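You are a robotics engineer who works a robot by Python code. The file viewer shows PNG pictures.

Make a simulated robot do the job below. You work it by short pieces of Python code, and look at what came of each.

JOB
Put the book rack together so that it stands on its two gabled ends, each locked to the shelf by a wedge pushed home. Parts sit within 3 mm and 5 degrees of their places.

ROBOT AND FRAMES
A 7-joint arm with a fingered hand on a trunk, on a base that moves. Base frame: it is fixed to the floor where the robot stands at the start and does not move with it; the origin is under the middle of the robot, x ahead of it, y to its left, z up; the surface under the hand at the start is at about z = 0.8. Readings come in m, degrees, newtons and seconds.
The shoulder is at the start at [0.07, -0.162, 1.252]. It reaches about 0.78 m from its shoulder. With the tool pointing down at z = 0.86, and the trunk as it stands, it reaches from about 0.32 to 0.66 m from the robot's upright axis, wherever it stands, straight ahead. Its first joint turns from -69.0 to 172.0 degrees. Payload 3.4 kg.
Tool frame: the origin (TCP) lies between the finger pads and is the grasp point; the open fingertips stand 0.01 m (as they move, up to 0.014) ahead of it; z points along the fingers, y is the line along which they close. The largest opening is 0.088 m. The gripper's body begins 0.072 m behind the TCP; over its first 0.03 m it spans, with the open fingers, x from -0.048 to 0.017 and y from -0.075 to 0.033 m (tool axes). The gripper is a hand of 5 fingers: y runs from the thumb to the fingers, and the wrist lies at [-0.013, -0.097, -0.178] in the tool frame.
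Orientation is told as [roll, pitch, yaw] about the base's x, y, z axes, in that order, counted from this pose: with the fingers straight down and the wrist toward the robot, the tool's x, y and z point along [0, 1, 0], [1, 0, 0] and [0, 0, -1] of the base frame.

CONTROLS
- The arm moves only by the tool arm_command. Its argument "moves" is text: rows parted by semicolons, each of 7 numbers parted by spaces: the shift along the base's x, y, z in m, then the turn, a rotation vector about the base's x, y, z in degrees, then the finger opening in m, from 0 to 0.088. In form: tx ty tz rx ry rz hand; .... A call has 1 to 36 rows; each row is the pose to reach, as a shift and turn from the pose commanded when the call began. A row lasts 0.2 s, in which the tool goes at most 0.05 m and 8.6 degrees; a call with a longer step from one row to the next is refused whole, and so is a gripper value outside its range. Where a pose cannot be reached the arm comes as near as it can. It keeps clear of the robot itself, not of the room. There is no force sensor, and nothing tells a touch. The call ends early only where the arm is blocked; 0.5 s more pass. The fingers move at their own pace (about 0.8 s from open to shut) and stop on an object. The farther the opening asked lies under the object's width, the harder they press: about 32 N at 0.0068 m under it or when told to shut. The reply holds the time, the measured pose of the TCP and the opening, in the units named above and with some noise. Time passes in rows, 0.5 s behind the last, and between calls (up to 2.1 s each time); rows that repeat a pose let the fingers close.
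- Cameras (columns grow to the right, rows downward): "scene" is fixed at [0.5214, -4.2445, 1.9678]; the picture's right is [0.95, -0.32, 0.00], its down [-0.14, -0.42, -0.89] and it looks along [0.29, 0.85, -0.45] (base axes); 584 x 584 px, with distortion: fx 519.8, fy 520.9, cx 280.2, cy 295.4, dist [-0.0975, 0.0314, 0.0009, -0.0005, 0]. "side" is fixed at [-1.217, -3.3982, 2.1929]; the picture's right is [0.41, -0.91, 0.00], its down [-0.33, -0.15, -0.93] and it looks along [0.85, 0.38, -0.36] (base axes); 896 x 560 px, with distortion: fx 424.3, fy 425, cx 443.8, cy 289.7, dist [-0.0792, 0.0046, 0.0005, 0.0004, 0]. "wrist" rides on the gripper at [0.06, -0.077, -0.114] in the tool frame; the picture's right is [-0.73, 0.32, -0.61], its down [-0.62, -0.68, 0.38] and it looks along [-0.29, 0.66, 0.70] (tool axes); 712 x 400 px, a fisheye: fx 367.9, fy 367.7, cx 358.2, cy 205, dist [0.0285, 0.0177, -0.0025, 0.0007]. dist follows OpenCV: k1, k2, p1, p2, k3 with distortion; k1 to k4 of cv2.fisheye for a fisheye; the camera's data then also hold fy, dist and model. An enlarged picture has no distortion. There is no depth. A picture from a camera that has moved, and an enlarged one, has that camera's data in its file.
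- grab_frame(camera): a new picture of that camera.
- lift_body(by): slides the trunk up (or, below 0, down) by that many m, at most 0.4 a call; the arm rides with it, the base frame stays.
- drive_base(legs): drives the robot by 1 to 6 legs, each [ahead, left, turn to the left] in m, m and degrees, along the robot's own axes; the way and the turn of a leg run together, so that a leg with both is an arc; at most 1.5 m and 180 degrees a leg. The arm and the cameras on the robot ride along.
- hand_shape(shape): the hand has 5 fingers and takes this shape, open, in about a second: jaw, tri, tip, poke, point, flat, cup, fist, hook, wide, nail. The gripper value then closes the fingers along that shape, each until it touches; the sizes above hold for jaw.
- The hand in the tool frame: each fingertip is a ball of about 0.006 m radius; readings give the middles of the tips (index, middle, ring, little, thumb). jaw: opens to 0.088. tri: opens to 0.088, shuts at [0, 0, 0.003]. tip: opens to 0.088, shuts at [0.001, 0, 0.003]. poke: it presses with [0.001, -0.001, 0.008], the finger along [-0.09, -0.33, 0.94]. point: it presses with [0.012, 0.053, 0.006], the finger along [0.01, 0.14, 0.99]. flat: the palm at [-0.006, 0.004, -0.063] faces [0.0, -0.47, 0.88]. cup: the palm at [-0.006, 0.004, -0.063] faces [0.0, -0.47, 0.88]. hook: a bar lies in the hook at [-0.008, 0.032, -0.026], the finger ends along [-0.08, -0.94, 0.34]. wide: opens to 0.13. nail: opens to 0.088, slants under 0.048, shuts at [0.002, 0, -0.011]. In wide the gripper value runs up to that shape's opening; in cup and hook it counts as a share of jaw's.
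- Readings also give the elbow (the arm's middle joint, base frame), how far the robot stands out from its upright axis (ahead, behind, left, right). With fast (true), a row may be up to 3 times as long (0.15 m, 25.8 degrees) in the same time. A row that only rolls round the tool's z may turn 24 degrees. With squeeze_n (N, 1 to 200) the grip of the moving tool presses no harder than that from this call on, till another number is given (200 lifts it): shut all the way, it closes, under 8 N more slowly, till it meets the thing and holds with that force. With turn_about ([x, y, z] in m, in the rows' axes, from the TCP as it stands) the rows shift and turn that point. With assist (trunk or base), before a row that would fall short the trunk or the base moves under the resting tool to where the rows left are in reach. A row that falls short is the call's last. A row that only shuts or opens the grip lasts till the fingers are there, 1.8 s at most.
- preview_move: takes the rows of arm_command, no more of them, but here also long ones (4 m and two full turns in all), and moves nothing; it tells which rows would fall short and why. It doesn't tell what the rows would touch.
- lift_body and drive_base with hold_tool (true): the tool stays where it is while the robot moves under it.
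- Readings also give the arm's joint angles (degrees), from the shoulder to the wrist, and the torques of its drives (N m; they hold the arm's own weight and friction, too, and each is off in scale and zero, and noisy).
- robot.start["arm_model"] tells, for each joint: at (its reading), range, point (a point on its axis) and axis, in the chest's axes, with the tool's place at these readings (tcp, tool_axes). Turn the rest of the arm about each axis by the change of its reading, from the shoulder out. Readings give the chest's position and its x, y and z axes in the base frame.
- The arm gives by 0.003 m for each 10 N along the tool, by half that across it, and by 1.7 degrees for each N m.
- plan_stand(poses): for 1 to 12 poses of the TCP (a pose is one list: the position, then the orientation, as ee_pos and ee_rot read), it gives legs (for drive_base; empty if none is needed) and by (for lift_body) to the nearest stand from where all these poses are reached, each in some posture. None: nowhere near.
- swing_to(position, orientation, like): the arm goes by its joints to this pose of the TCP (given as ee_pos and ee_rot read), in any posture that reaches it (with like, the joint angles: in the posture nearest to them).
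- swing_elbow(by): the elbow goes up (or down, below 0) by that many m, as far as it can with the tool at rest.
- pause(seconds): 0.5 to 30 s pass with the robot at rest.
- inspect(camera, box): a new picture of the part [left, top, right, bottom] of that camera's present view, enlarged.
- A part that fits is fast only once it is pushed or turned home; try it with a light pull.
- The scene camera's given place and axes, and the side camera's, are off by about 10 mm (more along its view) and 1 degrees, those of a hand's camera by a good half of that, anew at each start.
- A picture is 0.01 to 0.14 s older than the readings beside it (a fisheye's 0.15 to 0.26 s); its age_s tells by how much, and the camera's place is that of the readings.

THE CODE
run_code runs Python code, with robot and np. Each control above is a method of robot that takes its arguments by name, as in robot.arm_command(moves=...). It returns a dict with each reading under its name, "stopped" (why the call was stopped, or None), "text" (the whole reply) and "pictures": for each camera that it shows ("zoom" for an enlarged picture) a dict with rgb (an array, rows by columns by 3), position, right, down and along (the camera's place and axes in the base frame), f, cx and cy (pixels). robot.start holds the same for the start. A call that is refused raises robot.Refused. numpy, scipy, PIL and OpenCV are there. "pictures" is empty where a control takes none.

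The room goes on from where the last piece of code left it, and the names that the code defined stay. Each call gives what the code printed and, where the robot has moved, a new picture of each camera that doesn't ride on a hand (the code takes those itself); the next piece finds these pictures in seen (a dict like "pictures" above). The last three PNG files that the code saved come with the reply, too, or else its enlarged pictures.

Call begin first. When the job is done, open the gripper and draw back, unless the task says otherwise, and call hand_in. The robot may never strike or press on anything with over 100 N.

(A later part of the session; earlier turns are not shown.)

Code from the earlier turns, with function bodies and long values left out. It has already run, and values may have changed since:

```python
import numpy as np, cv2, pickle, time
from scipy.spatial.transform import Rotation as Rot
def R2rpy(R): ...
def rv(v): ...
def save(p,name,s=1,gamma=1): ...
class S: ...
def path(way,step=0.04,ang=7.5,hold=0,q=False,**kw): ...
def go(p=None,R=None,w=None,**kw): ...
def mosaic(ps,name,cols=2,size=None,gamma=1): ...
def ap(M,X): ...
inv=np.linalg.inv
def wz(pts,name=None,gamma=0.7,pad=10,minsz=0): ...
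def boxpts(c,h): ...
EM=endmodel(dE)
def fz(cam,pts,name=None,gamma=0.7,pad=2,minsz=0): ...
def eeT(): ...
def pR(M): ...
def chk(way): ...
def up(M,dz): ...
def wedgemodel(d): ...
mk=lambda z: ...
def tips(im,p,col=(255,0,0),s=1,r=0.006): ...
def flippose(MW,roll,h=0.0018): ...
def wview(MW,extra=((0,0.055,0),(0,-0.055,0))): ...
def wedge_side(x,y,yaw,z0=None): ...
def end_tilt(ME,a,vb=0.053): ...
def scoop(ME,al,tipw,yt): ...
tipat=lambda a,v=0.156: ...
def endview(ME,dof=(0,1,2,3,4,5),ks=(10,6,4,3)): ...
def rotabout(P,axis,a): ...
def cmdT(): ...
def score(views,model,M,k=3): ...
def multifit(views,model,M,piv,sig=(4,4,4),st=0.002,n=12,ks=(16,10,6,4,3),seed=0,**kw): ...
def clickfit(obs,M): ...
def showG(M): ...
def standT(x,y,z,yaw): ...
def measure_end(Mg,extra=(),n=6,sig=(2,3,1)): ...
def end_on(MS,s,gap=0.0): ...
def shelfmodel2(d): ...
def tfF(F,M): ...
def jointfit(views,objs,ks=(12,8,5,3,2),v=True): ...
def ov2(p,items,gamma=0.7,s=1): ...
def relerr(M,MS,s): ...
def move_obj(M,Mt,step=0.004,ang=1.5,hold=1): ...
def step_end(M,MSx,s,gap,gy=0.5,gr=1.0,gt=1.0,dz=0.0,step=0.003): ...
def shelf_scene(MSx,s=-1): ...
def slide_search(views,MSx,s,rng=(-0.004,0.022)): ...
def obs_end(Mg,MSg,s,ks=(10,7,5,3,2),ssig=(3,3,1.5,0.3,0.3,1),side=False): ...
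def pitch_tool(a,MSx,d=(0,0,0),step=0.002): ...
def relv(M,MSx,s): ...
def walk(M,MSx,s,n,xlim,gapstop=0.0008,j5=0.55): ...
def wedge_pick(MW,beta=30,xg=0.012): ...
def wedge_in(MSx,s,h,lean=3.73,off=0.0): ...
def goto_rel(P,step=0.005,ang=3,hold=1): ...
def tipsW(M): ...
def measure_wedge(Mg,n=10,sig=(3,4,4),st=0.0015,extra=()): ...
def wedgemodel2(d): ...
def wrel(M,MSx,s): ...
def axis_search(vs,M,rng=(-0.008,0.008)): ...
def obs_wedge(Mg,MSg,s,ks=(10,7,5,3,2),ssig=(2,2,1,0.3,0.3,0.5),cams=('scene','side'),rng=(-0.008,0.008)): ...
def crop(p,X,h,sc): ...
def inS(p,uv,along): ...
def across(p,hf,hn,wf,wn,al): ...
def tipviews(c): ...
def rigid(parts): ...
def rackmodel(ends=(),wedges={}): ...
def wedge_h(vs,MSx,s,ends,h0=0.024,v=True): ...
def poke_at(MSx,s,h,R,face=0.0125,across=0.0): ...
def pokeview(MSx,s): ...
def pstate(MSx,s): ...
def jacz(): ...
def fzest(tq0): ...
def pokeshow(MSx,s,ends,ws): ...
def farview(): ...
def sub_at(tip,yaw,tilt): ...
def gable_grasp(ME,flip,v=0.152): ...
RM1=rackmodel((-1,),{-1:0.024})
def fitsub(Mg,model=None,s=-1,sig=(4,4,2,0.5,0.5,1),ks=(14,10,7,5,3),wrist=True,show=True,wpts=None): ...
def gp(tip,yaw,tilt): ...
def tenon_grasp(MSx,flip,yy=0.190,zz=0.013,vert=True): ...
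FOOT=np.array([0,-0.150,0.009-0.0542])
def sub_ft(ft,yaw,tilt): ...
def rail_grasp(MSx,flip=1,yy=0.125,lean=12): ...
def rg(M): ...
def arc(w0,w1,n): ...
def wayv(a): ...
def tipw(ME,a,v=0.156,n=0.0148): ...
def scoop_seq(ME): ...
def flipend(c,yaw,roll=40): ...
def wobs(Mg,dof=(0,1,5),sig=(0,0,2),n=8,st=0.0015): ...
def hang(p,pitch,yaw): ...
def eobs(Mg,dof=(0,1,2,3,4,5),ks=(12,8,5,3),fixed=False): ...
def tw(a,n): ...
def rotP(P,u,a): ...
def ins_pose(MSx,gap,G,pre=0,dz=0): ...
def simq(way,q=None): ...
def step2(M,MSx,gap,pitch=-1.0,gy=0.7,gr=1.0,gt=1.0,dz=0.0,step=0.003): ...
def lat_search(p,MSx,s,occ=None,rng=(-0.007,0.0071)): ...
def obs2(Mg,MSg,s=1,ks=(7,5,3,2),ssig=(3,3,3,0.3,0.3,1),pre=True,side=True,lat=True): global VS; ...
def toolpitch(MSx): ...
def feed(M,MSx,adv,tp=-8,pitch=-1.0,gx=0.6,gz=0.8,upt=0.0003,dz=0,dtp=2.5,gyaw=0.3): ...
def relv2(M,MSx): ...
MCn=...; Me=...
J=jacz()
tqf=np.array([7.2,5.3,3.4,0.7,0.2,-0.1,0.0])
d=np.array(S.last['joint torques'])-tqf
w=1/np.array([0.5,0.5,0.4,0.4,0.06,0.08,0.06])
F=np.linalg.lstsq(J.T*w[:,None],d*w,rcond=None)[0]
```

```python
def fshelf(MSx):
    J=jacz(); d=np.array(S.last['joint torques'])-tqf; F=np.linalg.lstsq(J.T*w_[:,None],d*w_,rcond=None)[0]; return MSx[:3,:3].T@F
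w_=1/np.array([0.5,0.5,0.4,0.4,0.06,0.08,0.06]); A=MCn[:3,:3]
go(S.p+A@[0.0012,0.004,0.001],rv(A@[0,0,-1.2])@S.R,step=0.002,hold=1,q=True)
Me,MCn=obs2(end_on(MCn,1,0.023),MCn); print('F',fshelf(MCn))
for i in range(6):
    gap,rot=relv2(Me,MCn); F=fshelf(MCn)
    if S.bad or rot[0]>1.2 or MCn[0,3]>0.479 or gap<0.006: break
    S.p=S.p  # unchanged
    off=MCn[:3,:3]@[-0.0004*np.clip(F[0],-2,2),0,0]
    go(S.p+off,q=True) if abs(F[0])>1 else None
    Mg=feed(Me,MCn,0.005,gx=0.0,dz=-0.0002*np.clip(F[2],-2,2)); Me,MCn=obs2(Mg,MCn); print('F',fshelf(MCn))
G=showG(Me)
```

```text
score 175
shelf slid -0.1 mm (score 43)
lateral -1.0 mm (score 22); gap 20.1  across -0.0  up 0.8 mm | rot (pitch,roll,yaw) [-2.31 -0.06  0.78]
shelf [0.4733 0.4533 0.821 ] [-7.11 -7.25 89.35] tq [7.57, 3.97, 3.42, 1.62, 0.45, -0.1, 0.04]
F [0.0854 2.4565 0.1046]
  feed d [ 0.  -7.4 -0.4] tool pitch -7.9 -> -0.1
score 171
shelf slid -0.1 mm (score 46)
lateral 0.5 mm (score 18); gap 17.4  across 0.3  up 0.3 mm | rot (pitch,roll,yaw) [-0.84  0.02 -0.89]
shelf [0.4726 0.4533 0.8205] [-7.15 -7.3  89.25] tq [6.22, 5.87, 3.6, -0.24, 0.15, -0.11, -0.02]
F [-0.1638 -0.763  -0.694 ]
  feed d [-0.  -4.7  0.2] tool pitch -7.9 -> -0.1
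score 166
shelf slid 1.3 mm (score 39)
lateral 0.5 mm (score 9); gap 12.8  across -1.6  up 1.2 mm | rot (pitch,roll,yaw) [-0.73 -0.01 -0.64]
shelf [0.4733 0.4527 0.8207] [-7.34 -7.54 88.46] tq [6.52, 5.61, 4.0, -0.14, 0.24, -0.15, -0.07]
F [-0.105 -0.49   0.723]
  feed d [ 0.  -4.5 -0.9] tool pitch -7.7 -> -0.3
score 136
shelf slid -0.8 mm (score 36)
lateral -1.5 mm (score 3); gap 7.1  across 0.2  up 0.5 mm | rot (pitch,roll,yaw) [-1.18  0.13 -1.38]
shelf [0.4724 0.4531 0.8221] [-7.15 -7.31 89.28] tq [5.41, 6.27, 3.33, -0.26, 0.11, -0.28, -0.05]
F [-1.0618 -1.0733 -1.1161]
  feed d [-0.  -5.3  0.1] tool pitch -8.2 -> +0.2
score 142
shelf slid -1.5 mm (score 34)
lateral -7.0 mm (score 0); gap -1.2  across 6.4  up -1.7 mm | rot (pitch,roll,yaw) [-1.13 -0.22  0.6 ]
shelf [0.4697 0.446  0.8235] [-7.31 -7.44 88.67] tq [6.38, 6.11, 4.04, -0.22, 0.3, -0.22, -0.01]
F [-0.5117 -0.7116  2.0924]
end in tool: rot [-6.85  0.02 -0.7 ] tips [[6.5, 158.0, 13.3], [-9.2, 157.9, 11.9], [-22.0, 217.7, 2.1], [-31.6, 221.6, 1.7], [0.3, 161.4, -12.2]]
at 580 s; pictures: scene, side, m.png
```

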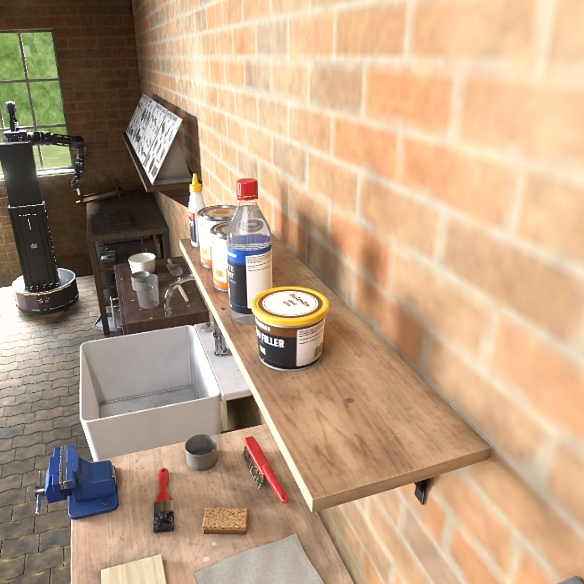

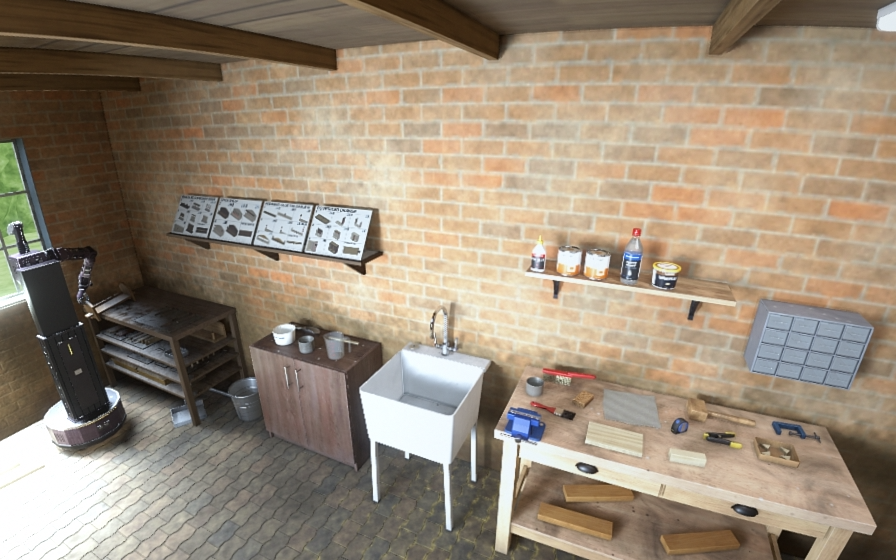

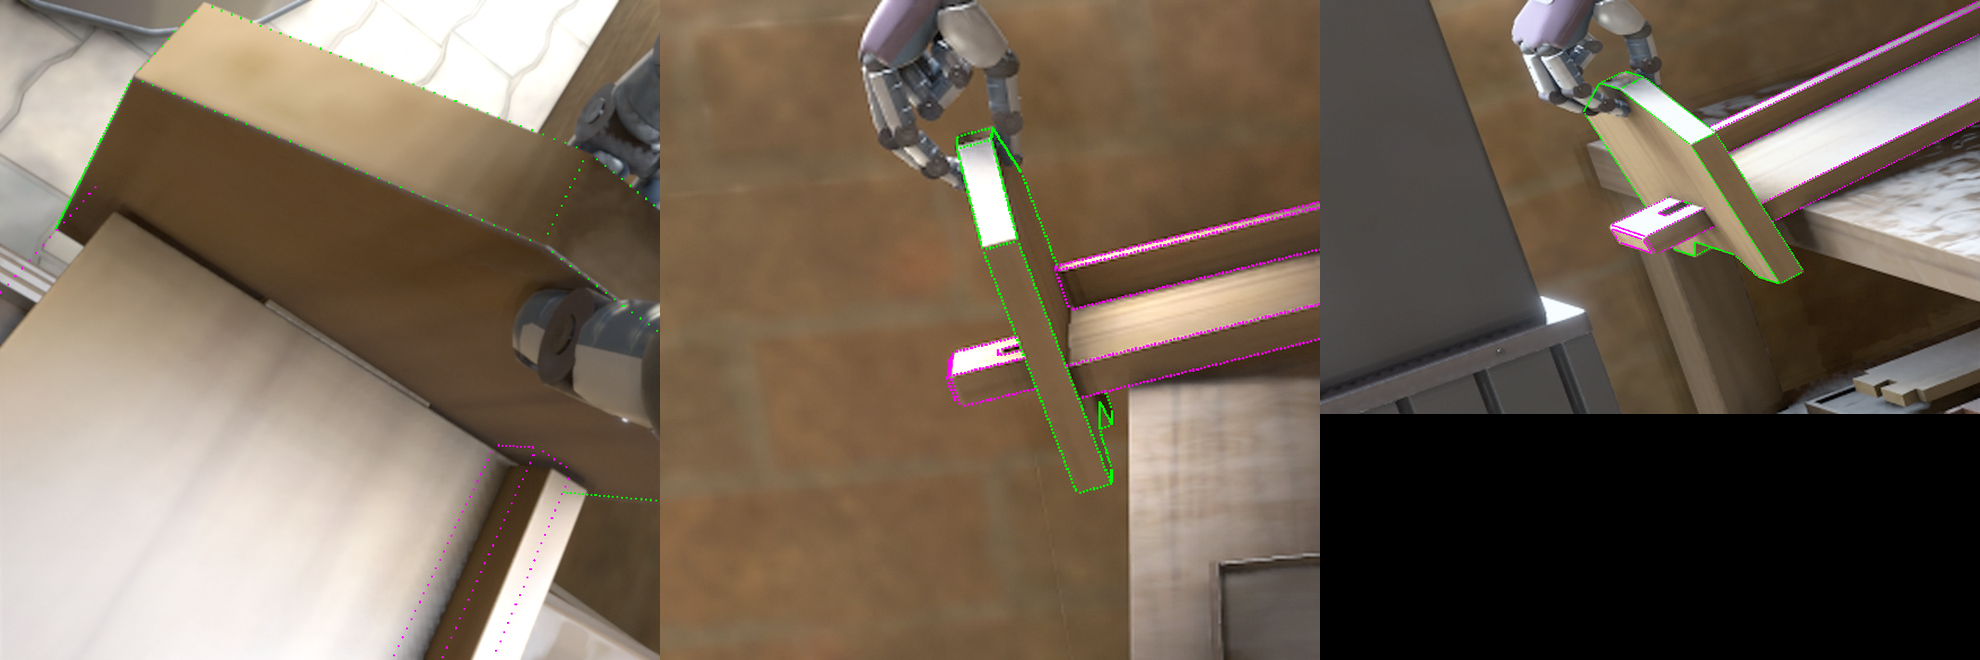

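```python
MCn=sub_ft((0.6275,0.4512),179.3,9.25); print(MCn[:3,3])
Me,MCn=obs2(Me,MCn,lat=False,ks=(10,7,5,3,2))
gap,rot=relv2(Me,MCn)
Mg=feed(Me,MCn,gap+0.001,pitch=0.0,gx=0,gz=0,tp=-7); Me,MCn=obs2(end_on(MCn,1,0.0005),MCn,lat=False,ks=(10,7,5,3,2)); print('F',fshelf(MCn))
z=wz(ap(MCn,boxpts((0,0.15,0.018),(0.068,0.01,0.005))),pad=4); save(z,'m2.png',s=1.4,gamma=0.7)
```

```text
[0.4722 0.4531 0.8215]
score 141
shelf slid 0.6 mm (score 26)
gap 0.3  across 0.1  up 0.5 mm | rot (pitch,roll,yaw) [-1.28 -0.06  0.19]
shelf [0.4722 0.4534 0.8232] [-7.14 -7.37 89.07] tq [6.38, 6.11, 4.04, -0.22, 0.3, -0.22, -0.01]
  feed d [ 0.  -3.7  0. ] tool pitch -8.1 -> +1.1
score 134
shelf slid -1.5 mm (score 32)
gap -0.2  across 0.2  up -0.2 mm | rot (pitch,roll,yaw) [ 0.05  0.52 -0.08]
shelf [0.4709 0.4552 0.8205] [-7.03 -7.24 89.39] tq [6.15, 5.6, 3.83, -0.82, 0.11, -0.03, -0.07]
F [ 0.1803 -0.9959 -1.0216]
at 581 s; pictures: scene, side, m.png, m2.png
```

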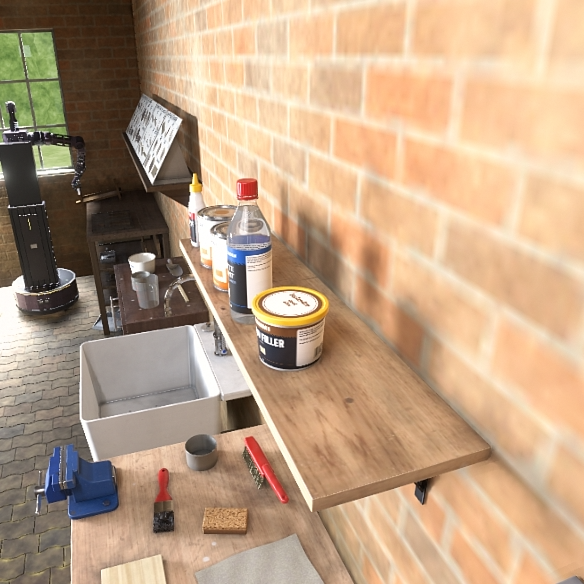

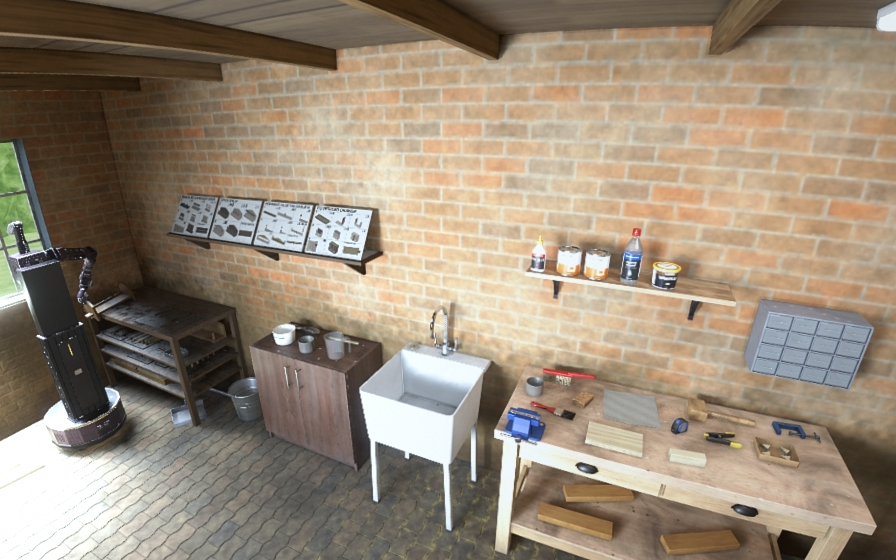

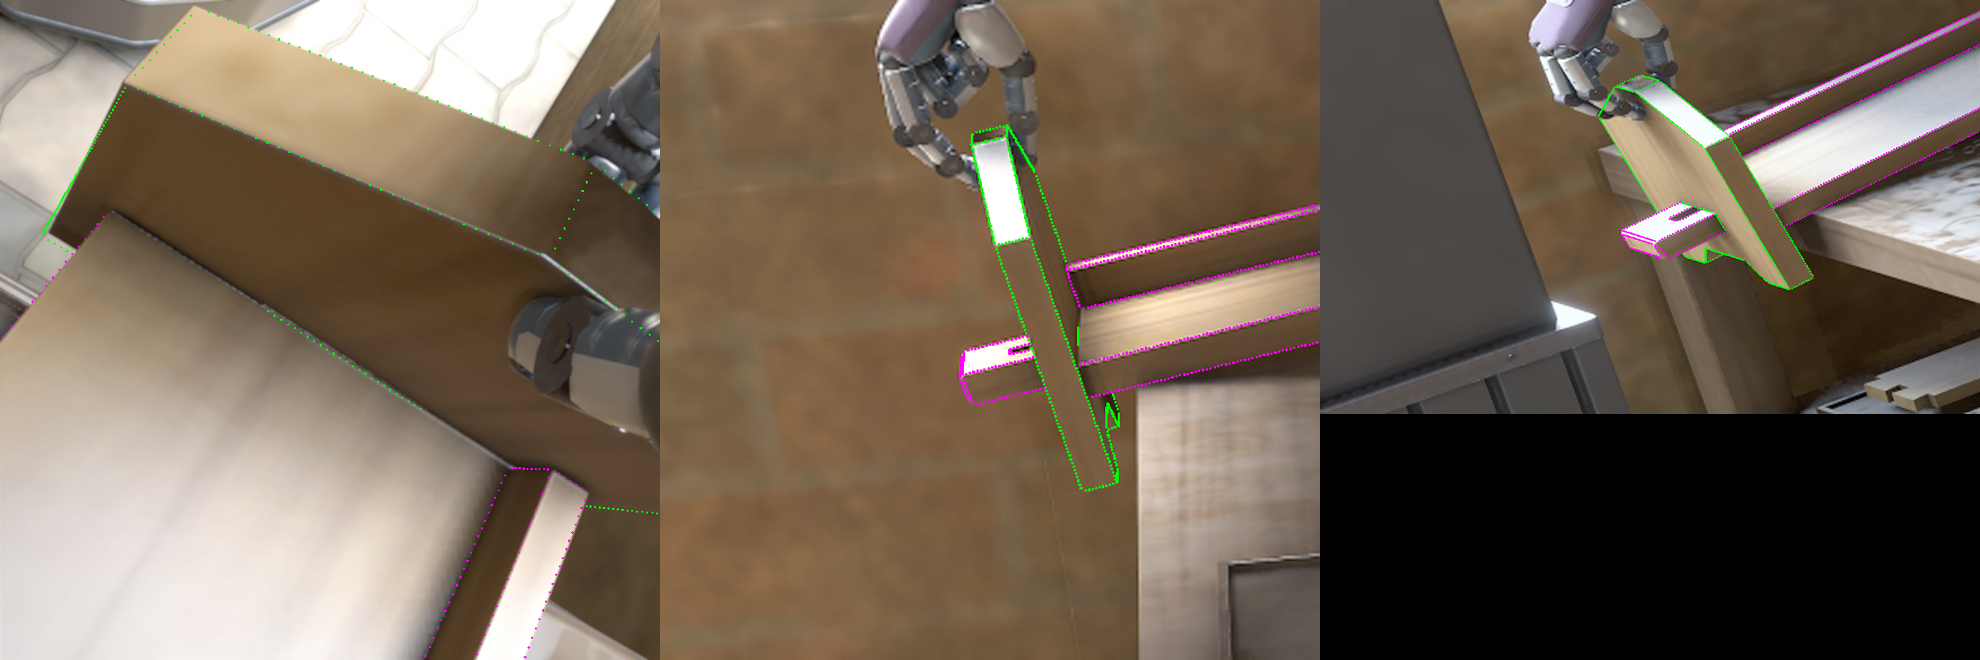

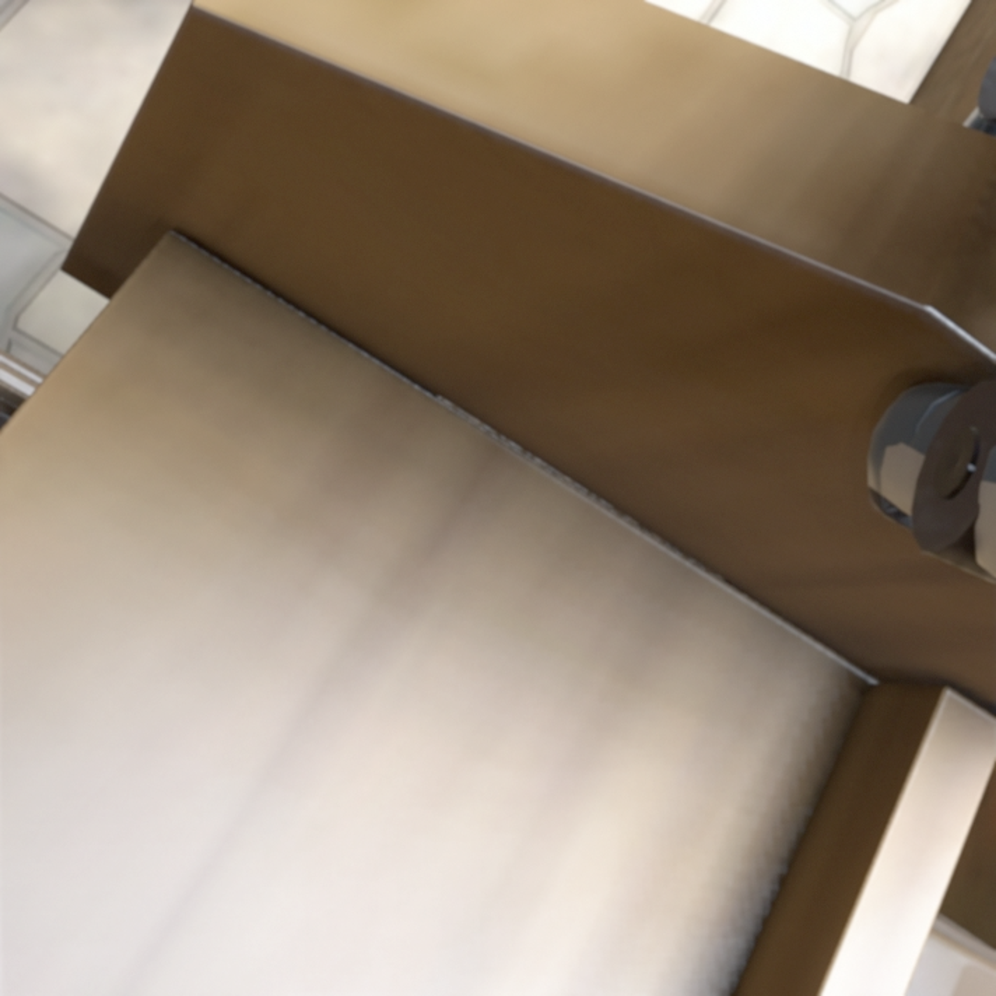

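```python
MCn=sub_ft((0.6272,0.4515),179.3,9.25)
RM2=rackmodel((-1,1),{-1:0.024})
for w in (0.014,0.02,0.034): go(w=w,hold=1,q=True)
def fitrack(Mg,model=None,sig=(4,4,3,0.5,0.5,1),ks=(14,10,7,5,3),wrist=True,show=True):
    M=fitsub(Mg,model=model or RM2,s=1,sig=sig,ks=ks,wrist=wrist,show=show,wpts=ap(Mg,boxpts((0,0.14,0.04),(0.075,0.025,0.07)))); print('foot',ap(M,FOOT)); return M
Mr=fitrack(MCn,show=False)
Gt=gable_grasp(end_on(Mr,1),1,v=0.152); print(Gt[:3,3],R2rpy(Gt[:3,:3]),eeT()[:3,3])
goto_rel(Gt,step=0.003,ang=2)
Mr=fitrack(Mr); G=showG(end_on(Mr,1))
def gp2(ft,tilt,pre): 
    M=sub_ft(ft,179.3,tilt); P=gable_grasp(end_on(M,1),1,v=0.152); return rotP(P[:3,3],M[:3,0],pre)@P
ftc=ap(Mr,FOOT)[:2]
chk([pR(gp2(ftc,5,-4)),pR(gp2(ftc,-1.3,-4)),pR(gp2(ftc+[0.05,0],-1.3,-4)),pR(gp2(ftc+[0.1,0],-1.3,-4)),pR(gp2(ftc+[0.1,0],0,0)),pR(up(gp2(ftc+[0.1,0],0,0),0.06))])
```

```text
joint {(0, 0): (444, 0.36), (1, 0): (2013, 0.55), (2, 0): (1819, 0.31)} cam shift mm [-1.9 -0.8 -2.5  0. ]
shelf [0.471  0.4539 0.8198] heading 179.3 tilt 9.2 roll -0.1 tip [0.2617 0.4563 0.7863]
foot [0.6263 0.4522 0.7992]
[0.297  0.4548 0.8997] [ -0.0629   9.2346 179.3499] [0.2958 0.4566 0.9087]
joint {(0, 0): (431, 1.33), (1, 0): (2012, 0.53), (2, 0): (1818, 0.3)} cam shift mm [-2.7 -0.2 -3.2  1.4]
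shelf [0.4716 0.4524 0.8191] heading 179.4 tilt 9.2 roll -0.1 tip [0.2623 0.4545 0.7857]
foot [0.6269 0.4509 0.7985]
end in tool: rot [0.3  0.16 0.07] tips [[9.5, 150.8, 20.9], [-6.8, 149.8, 21.9], [-19.2, 200.9, -8.0], [-29.6, 205.2, -8.5], [1.1, 150.8, -24.8]]
every row is in reach
at 586 s; pictures: scene, side, m.png
```

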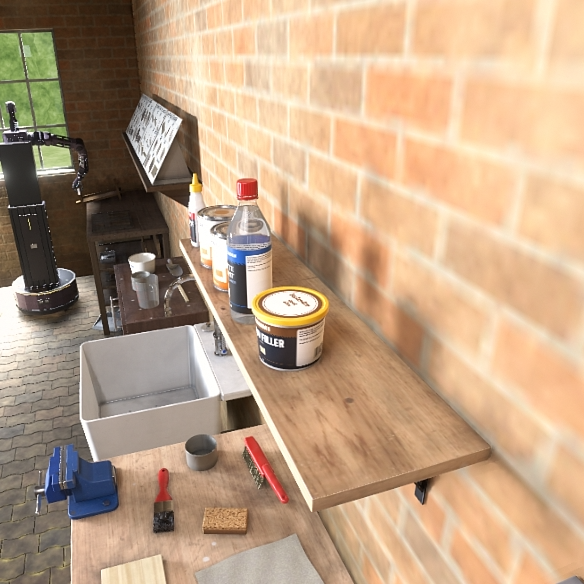

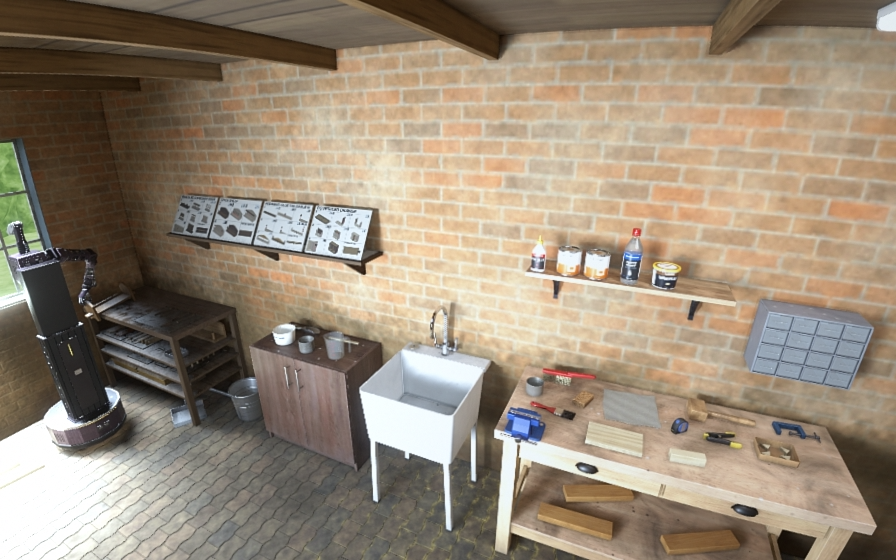

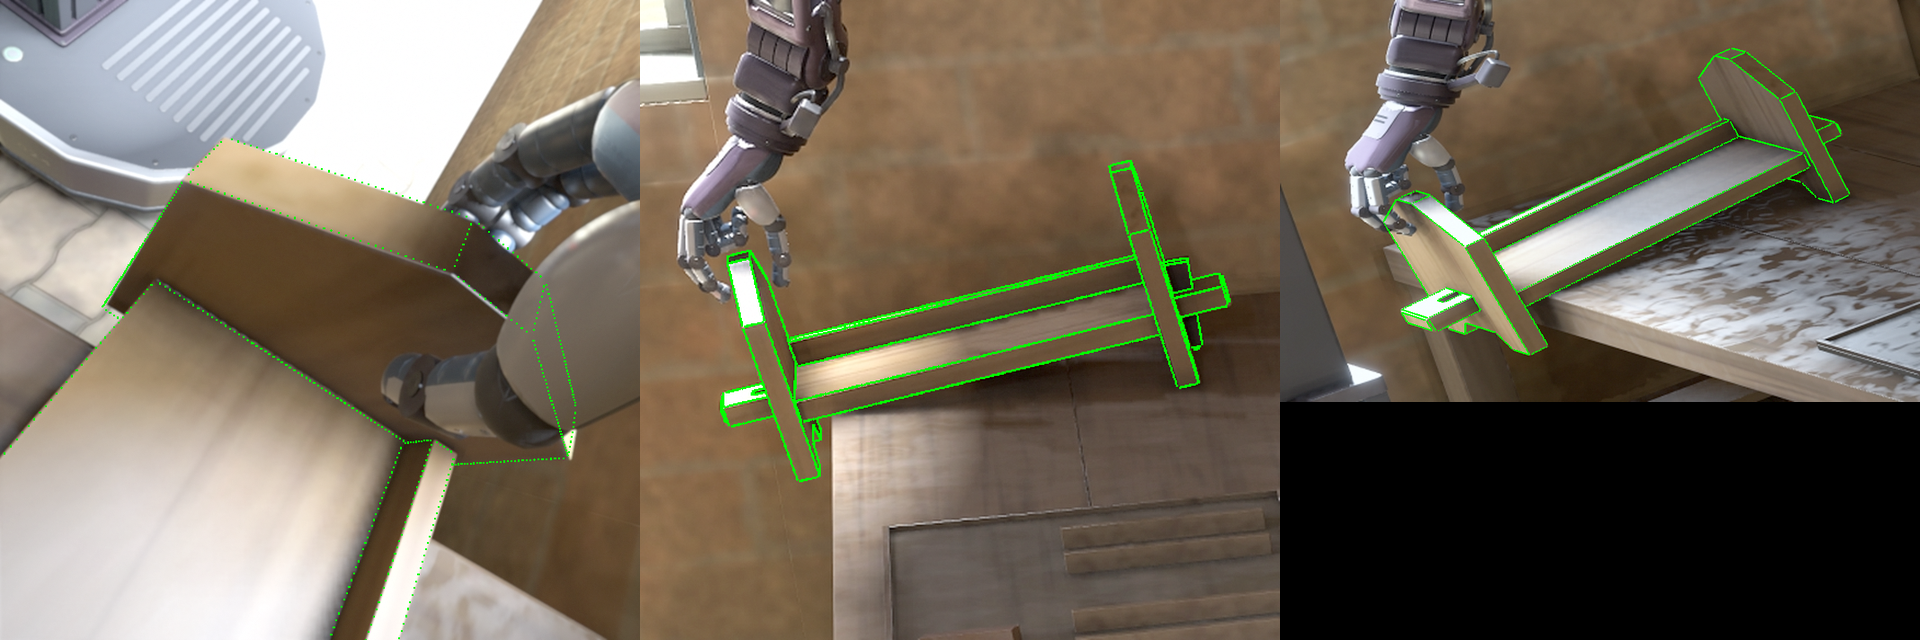

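```python
go(S.p+Mr[:3,1]*0.0015-Mr[:3,0]*0.0005*0,w=0.026,hold=1,q=True)
go(w=0.0,hold=3,squeeze_n=18,q=True); print(S.last['fingertips'])
C0=cmdT(); M0=sub_ft(ftc,179.3,9.25)
def gp2(dx,tilt,pre):
    M=sub_ft(ftc+np.array([np.cos(np.radians(-0.7)),np.sin(np.radians(-0.7))])*dx,179.3,tilt); P=M@inv(M0)@C0; return pR(rotP(P[:3,3],M[:3,0],pre)@P)+(None,)
path([gp2(0,8.8,-1.5),gp2(0,8,-3),gp2(0,7,-4),gp2(0,4,-4),gp2(0,1,-4),gp2(0,-1.9,-4)],step=0.005,hold=1)
def obs3(Mr_):
    Me_=end_on(Mr_,1); z=wz(ap(Mr_,boxpts((0,0.14,0.04),(0.075,0.025,0.07))),pad=4); pts=ap(Mr_,boxpts((0,0,0.04),(0.075,0.22,0.09))); vs=[z,fz('scene',pts),fz('side',pts)]
    (M,Mn),vs=jointfit(vs,[(Me_,EM,(0,0.054,0),(4,4,4,2,1,1.5)),(Mr_,RM1,(0,0.15,0.009),(4,4,4,0.7,0.7,1))],ks=(18,14,10,7,5,3),v=False)
    relerr(M,Mn,1); e=Rot.from_matrix(Mn[:3,:3]).as_euler('ZXY',degrees=True); print('heading %.1f tilt %.1f roll %.1f'%(e[0]+90,-e[1],e[2]),'foot1',ap(Mn,FOOT),'feet2',ap(M,[[-0.075,0,-0.009],[0.075,0,-0.009]]).round(4).tolist()); showG(M)
    mosaic([ov2(v,[(M,EM),(Mn,RM1)]) for v in vs],'m',cols=3,size=660); return M,Mn
Me,Mr=obs3(sub_ft(ftc,179.3,-1.4))
```

```text
[[0.0078, 0.0113, 0.0034], [-0.0084, 0.0113, 0.0028], [-0.0212, -0.0066, -0.0514], [-0.0307, -0.0057, -0.0567], [0.0001, -0.0131, 0.0016]]
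t 592.3 pos [0.3223, 0.4545, 0.9621] rot [-0.1, 1.9, 179.3] w 0.0128 stop None 
  q [54.6, 78.5, -103.3, 75.4, 141.2, -54.2, -125.2] tq [7.3, 8.61, 4.55, -0.82, 0.58, -0.63, -0.01] elb [0.3667, 0.2904, 1.3374] base [-0.0938, 0.1492, 90.2] chest [-0.0865, 0.1514, 1.394]
  err mm [-1.2904  0.2319  0.8656] deg [ 0.204   0.0692 -0.0848]
gap 1.2  across 0.4  up 0.5 mm | rot (pitch,roll,yaw) [-0.    0.01 -0.04]
heading 179.4 tilt -1.7 roll 0.0 foot1 [0.6296 0.4524 0.8012] feet2 [[0.3294, 0.5309, 0.8105], [0.3277, 0.3809, 0.8106]]
end in tool: rot [-3.58  0.15 -0.06] tips [[9.4, 147.2, 12.8], [-5.1, 147.7, 12.8], [-20.5, 207.2, 1.6], [-29.7, 210.6, 0.2], [1.7, 150.5, -11.5]]
at 592 s; pictures: scene, side, m.png
```

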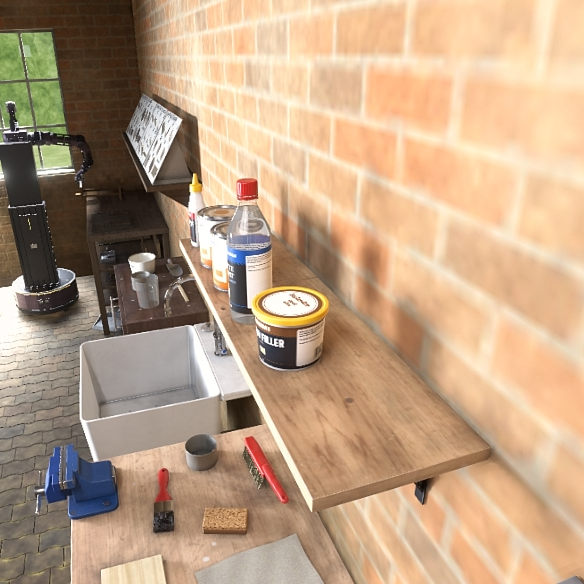

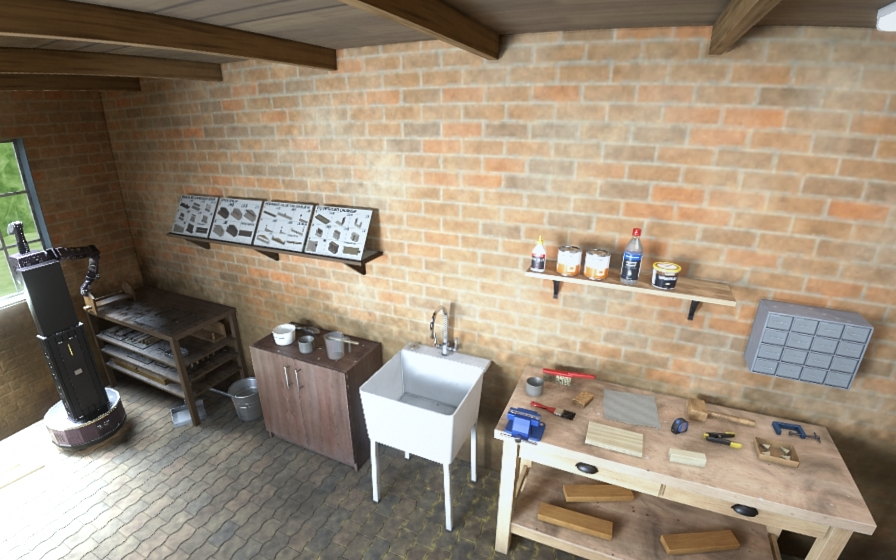

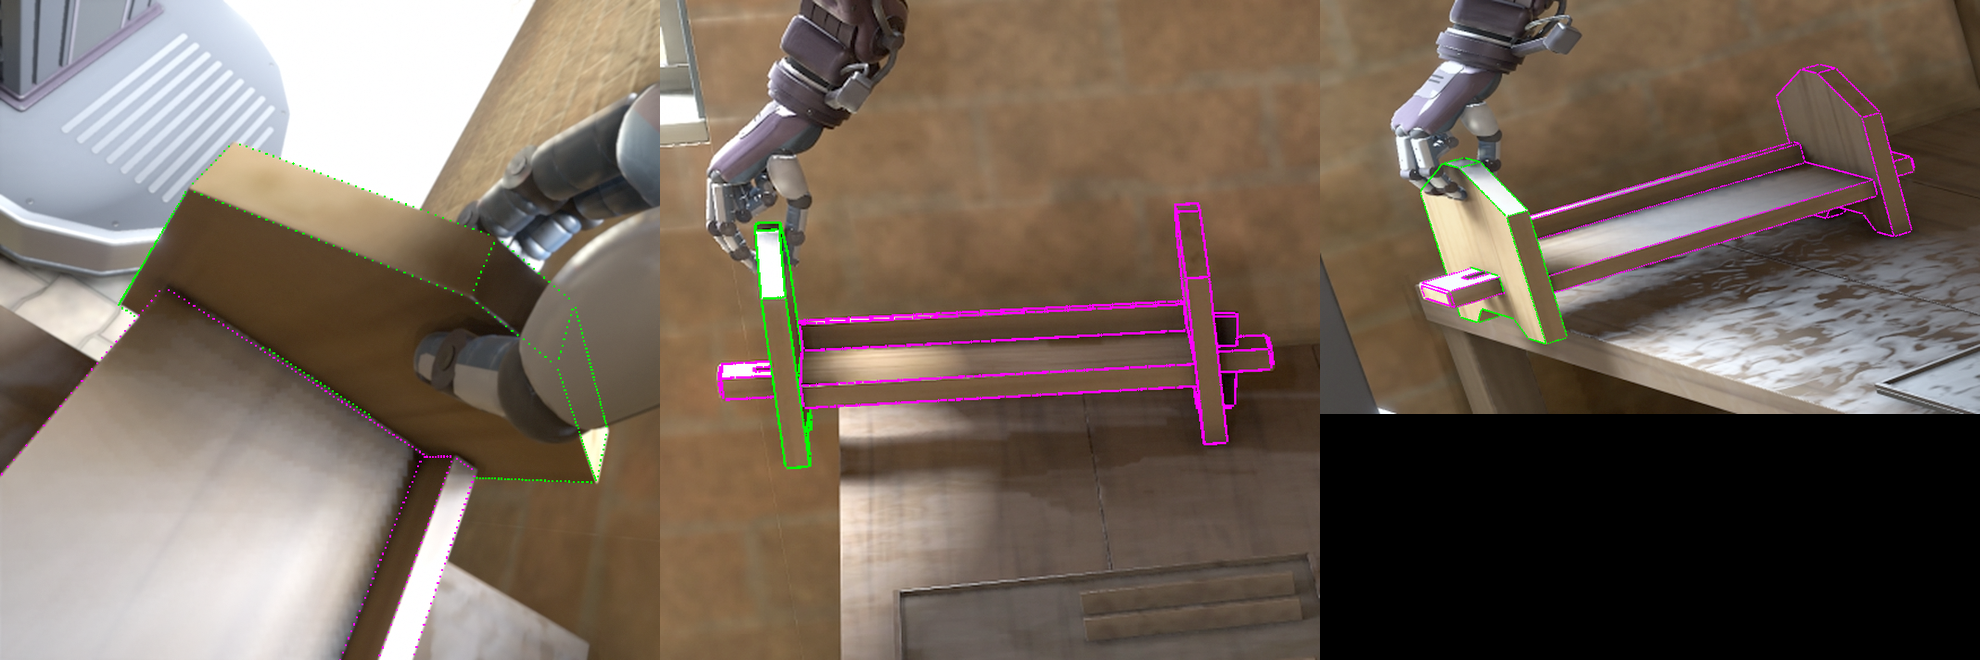

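```python
path([gp2(0.003,-1.9,-5),gp2(0.01,-1.9,-6),gp2(0.045,-1.9,-6)],step=0.005,hold=1)
Me,Mr=obs3(sub_ft(ftc+[0.046,0],179.3,-1.6))
gap,rot=relv2(Me,Mr)
if gap<0.004 and not S.bad and ap(Me,[0,0,0])[2]>0.804:
    path([gp2(0.080,-1.9,-6)],step=0.005,hold=1)
    Me,Mr=obs3(sub_ft(ap(Mr,FOOT)[:2]+[0.035,0],179.3,-1.6))
```

```text
t 594.8 pos [0.3687, 0.4545, 0.9615] rot [-0.1, 3.8, 179.4] w 0.0128 stop None 
  q [51.2, 75.7, -100.8, 62.2, 143.8, -60.8, -132.2] tq [6.26, 10.03, 3.56, -2.61, 0.13, -0.32, 0.01] elb [0.3632, 0.3002, 1.3304] base [-0.0938, 0.1492, 90.2] chest [-0.0876, 0.1497, 1.3997]
  err mm [0.1129 0.7816 0.2656] deg [0.2078 0.1693 0.0222]
gap 1.7  across 0.2  up -0.1 mm | rot (pitch,roll,yaw) [ 2.03 -0.1  -0.11]
heading 180.0 tilt -1.7 roll 0.1 foot1 [0.6731 0.4558 0.8008] feet2 [[0.3698, 0.5312, 0.8095], [0.3694, 0.3812, 0.8094]]
end in tool: rot [-7.48  0.05 -0.46] tips [[10.0, 147.4, 14.0], [-5.2, 147.4, 12.5], [-20.6, 207.4, 5.2], [-29.8, 210.9, 4.0], [1.8, 151.8, -11.5]]
t 596.5 pos [0.4037, 0.453, 0.9616] rot [0.0, 3.8, 179.4] w 0.0128 stop None 
  q [48.7, 72.0, -98.8, 48.7, 146.8, -68.7, -138.8] tq [6.34, 10.8, 3.34, -3.28, 0.19, -0.26, 0.0] elb [0.3557, 0.3135, 1.318] base [-0.0938, 0.1492, 90.2] chest [-0.0875, 0.15, 1.3997]
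  err mm [ 0.1155 -0.2908  0.3656] deg [0.108  0.1704 0.0154]
gap 2.2  across -0.3  up 0.3 mm | rot (pitch,roll,yaw) [ 2.24 -0.   -0.09]
heading 180.2 tilt -1.6 roll 0.0 foot1 [0.7082 0.4559 0.8004] feet2 [[0.4039, 0.5294, 0.8091], [0.4042, 0.3794, 0.8093]]
end in tool: rot [-7.64  0.05 -0.72] tips [[9.9, 147.7, 13.9], [-5.3, 147.7, 12.3], [-20.6, 207.8, 5.1], [-29.9, 211.3, 3.8], [1.8, 152.2, -11.7]]
at 597 s; pictures: scene, side, m.png
```

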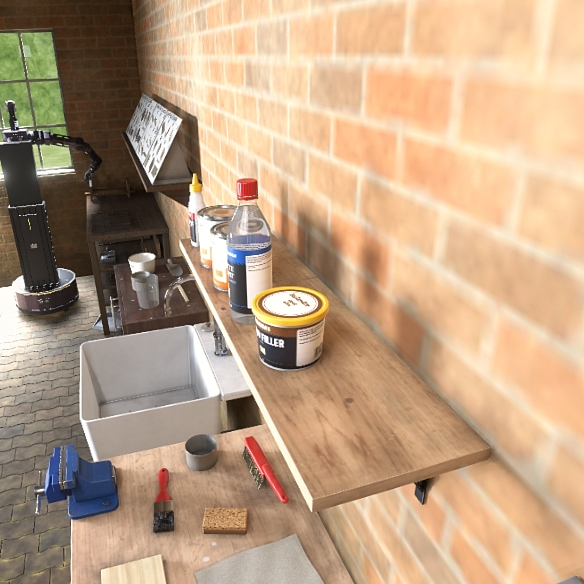

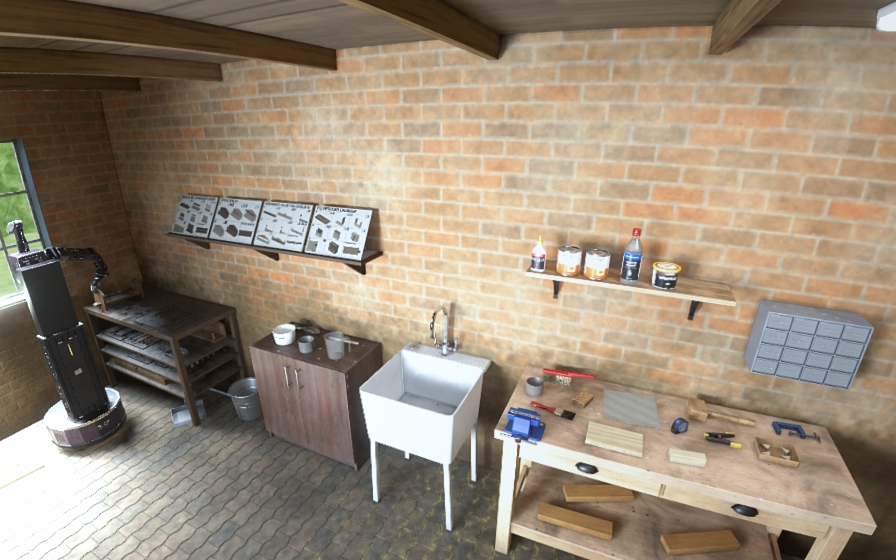

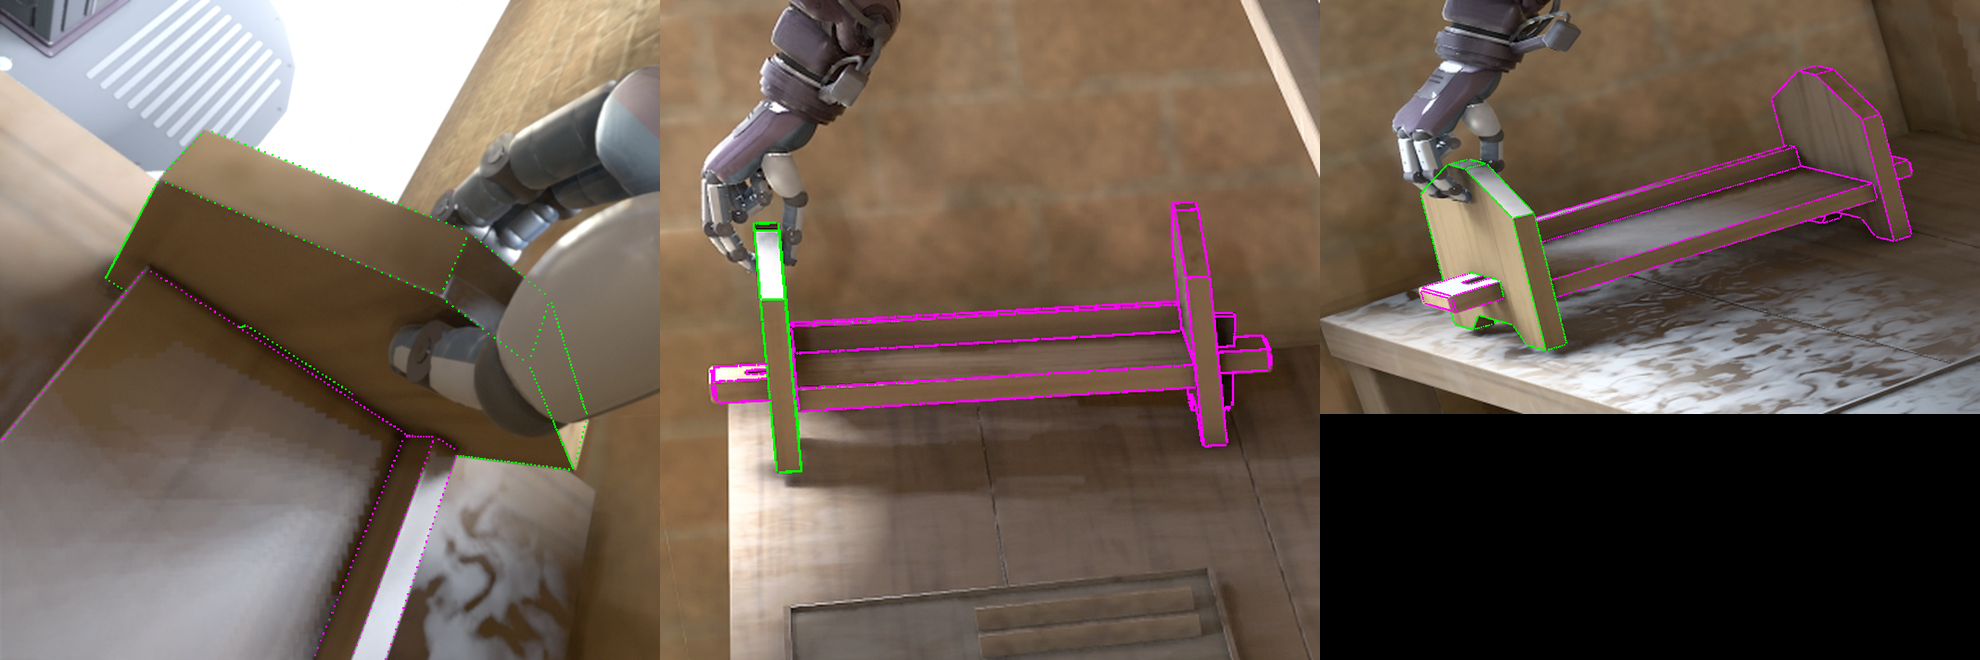

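```python
path([gp2(0.0735,-1.7,-7)],step=0.002,hold=1,q=True)
Me,Mr=obs3(Mr)
gap,rot=relv2(Me,Mr); adv=gap-np.radians(rot[0])*0.098; print('adv',adv)
xx=0.0735+max(0,min(adv,0.006))
path([gp2(xx,-1.3,-7)],step=0.002,hold=1,q=True)
Me,Mr=obs3(Mr)
```

```text
gap 2.2  across -0.5  up 1.1 mm | rot (pitch,roll,yaw) [-0.67  0.06 -0.21]
heading 180.1 tilt -1.3 roll 0.1 foot1 [0.7063 0.4542 0.7994] feet2 [[0.4049, 0.5279, 0.8071], [0.4047, 0.3779, 0.8075]]
end in tool: rot [-5.72 -0.18 -0.44] tips [[9.9, 148.5, 13.9], [-5.3, 148.4, 12.3], [-20.8, 208.1, 3.2], [-30.1, 211.5, 1.9], [1.7, 152.1, -11.7]]
adv 0.0033711435295973543
gap 1.4  across 0.1  up 0.6 mm | rot (pitch,roll,yaw) [ 0.22  0.08 -0.26]
heading 180.1 tilt -1.0 roll 0.0 foot1 [0.7067 0.4556 0.7999] feet2 [[0.4053, 0.53, 0.8058], [0.405, 0.38, 0.8062]]
end in tool: rot [-6.56 -0.18 -0.29] tips [[9.9, 147.7, 14.1], [-5.3, 147.6, 12.6], [-20.9, 207.5, 4.4], [-30.2, 210.9, 3.2], [1.6, 151.7, -11.4]]
at 599 s; pictures: scene, side, m.png
```

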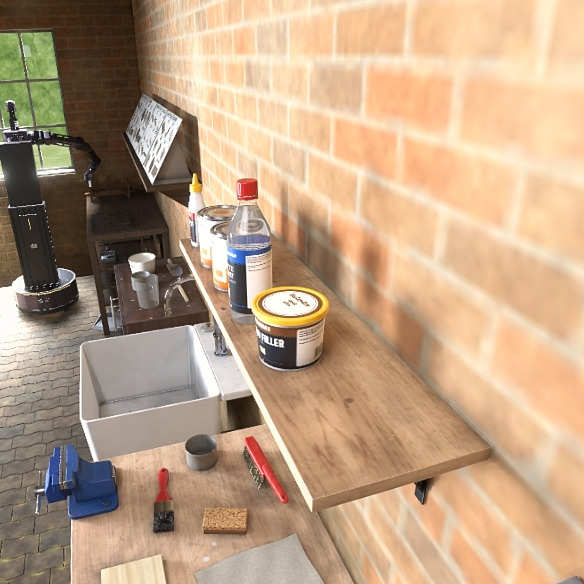

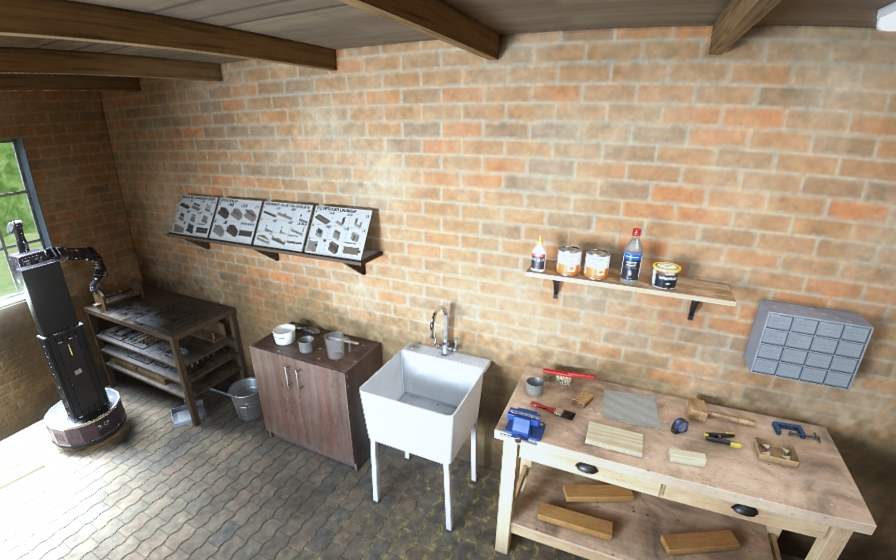

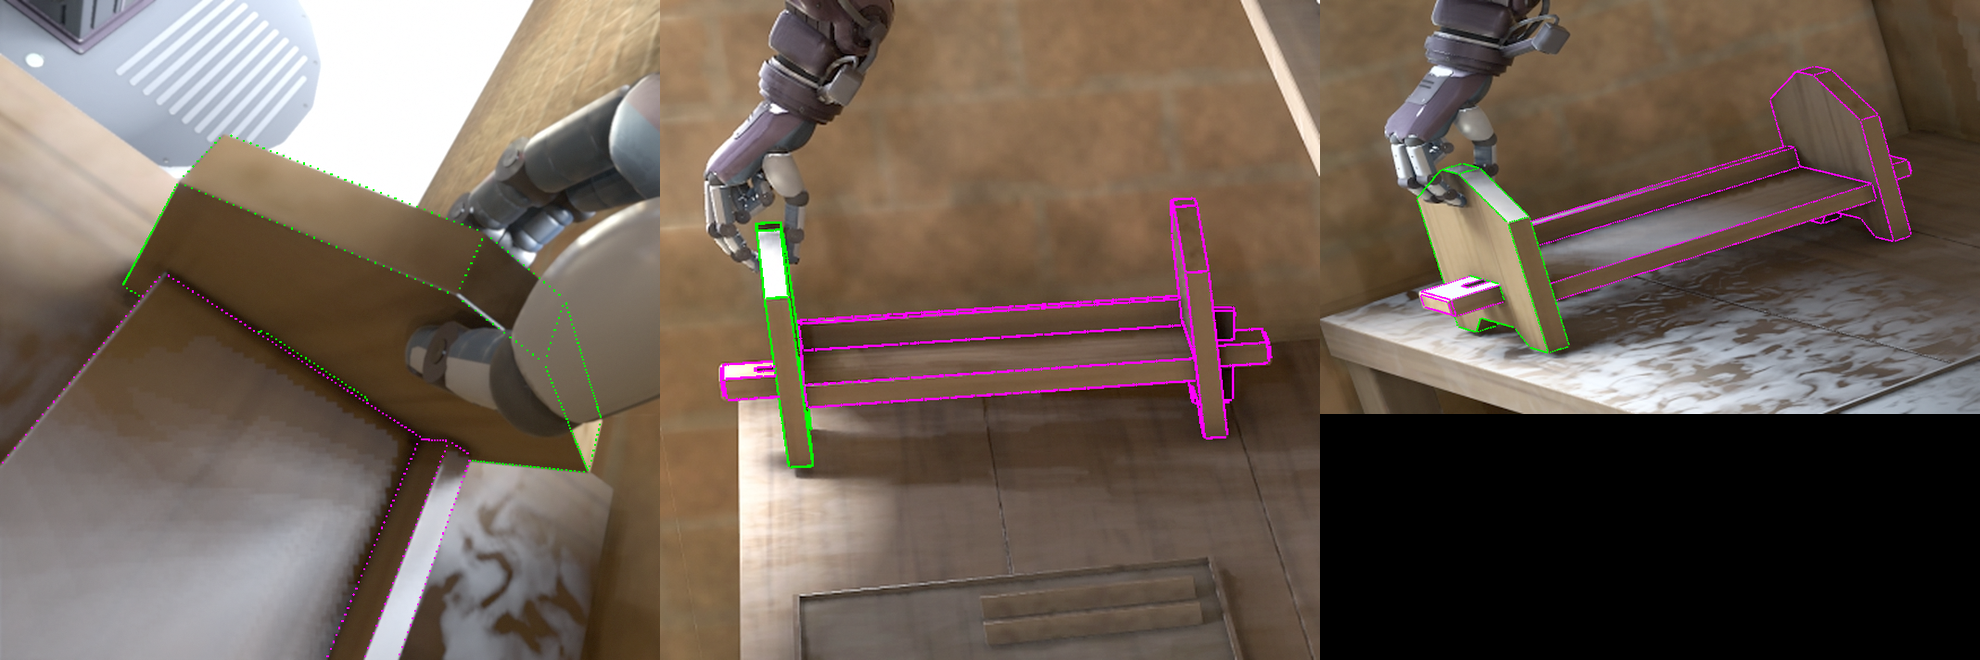

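```python
path([gp2(xx-0.004,-1.3,-10)],step=0.002,ang=1,hold=1,q=True)
Me,Mr=obs3(Mr)
gap,rot=relv2(Me,Mr); adv=gap-np.radians(rot[0])*0.098; print('adv',adv)
xx=xx-0.004+max(0,min(adv,0.006))
path([gp2(xx,-1.0,-10)],step=0.002,hold=1,q=True)
Me,Mr=obs3(Mr)
```

```text
gap 1.8  across -0.5  up 1.1 mm | rot (pitch,roll,yaw) [-1.87  0.02 -0.15]
heading 180.1 tilt -1.1 roll 0.0 foot1 [0.7065 0.4552 0.7995] feet2 [[0.4067, 0.5293, 0.8064], [0.4065, 0.3793, 0.8065]]
end in tool: rot [-7.85 -0.18 -0.45] tips [[9.8, 147.9, 13.9], [-5.4, 147.9, 12.3], [-21.0, 207.9, 5.5], [-30.3, 211.4, 4.3], [2.3, 152.3, -11.3]]
adv 0.004983931862854845
gap 0.8  across 0.3  up 0.6 mm | rot (pitch,roll,yaw) [ 0.07  0.   -0.13]
heading 180.0 tilt -0.7 roll 0.0 foot1 [0.7068 0.4539 0.8012] feet2 [[0.4061, 0.5294, 0.8054], [0.4057, 0.3794, 0.8055]]
end in tool: rot [-9.26 -0.07 -0.34] tips [[9.6, 147.0, 14.1], [-5.6, 147.0, 12.6], [-21.1, 207.3, 7.2], [-30.4, 210.8, 6.1], [2.1, 152.0, -11.0]]
at 600 s; pictures: scene, side, m.png
```

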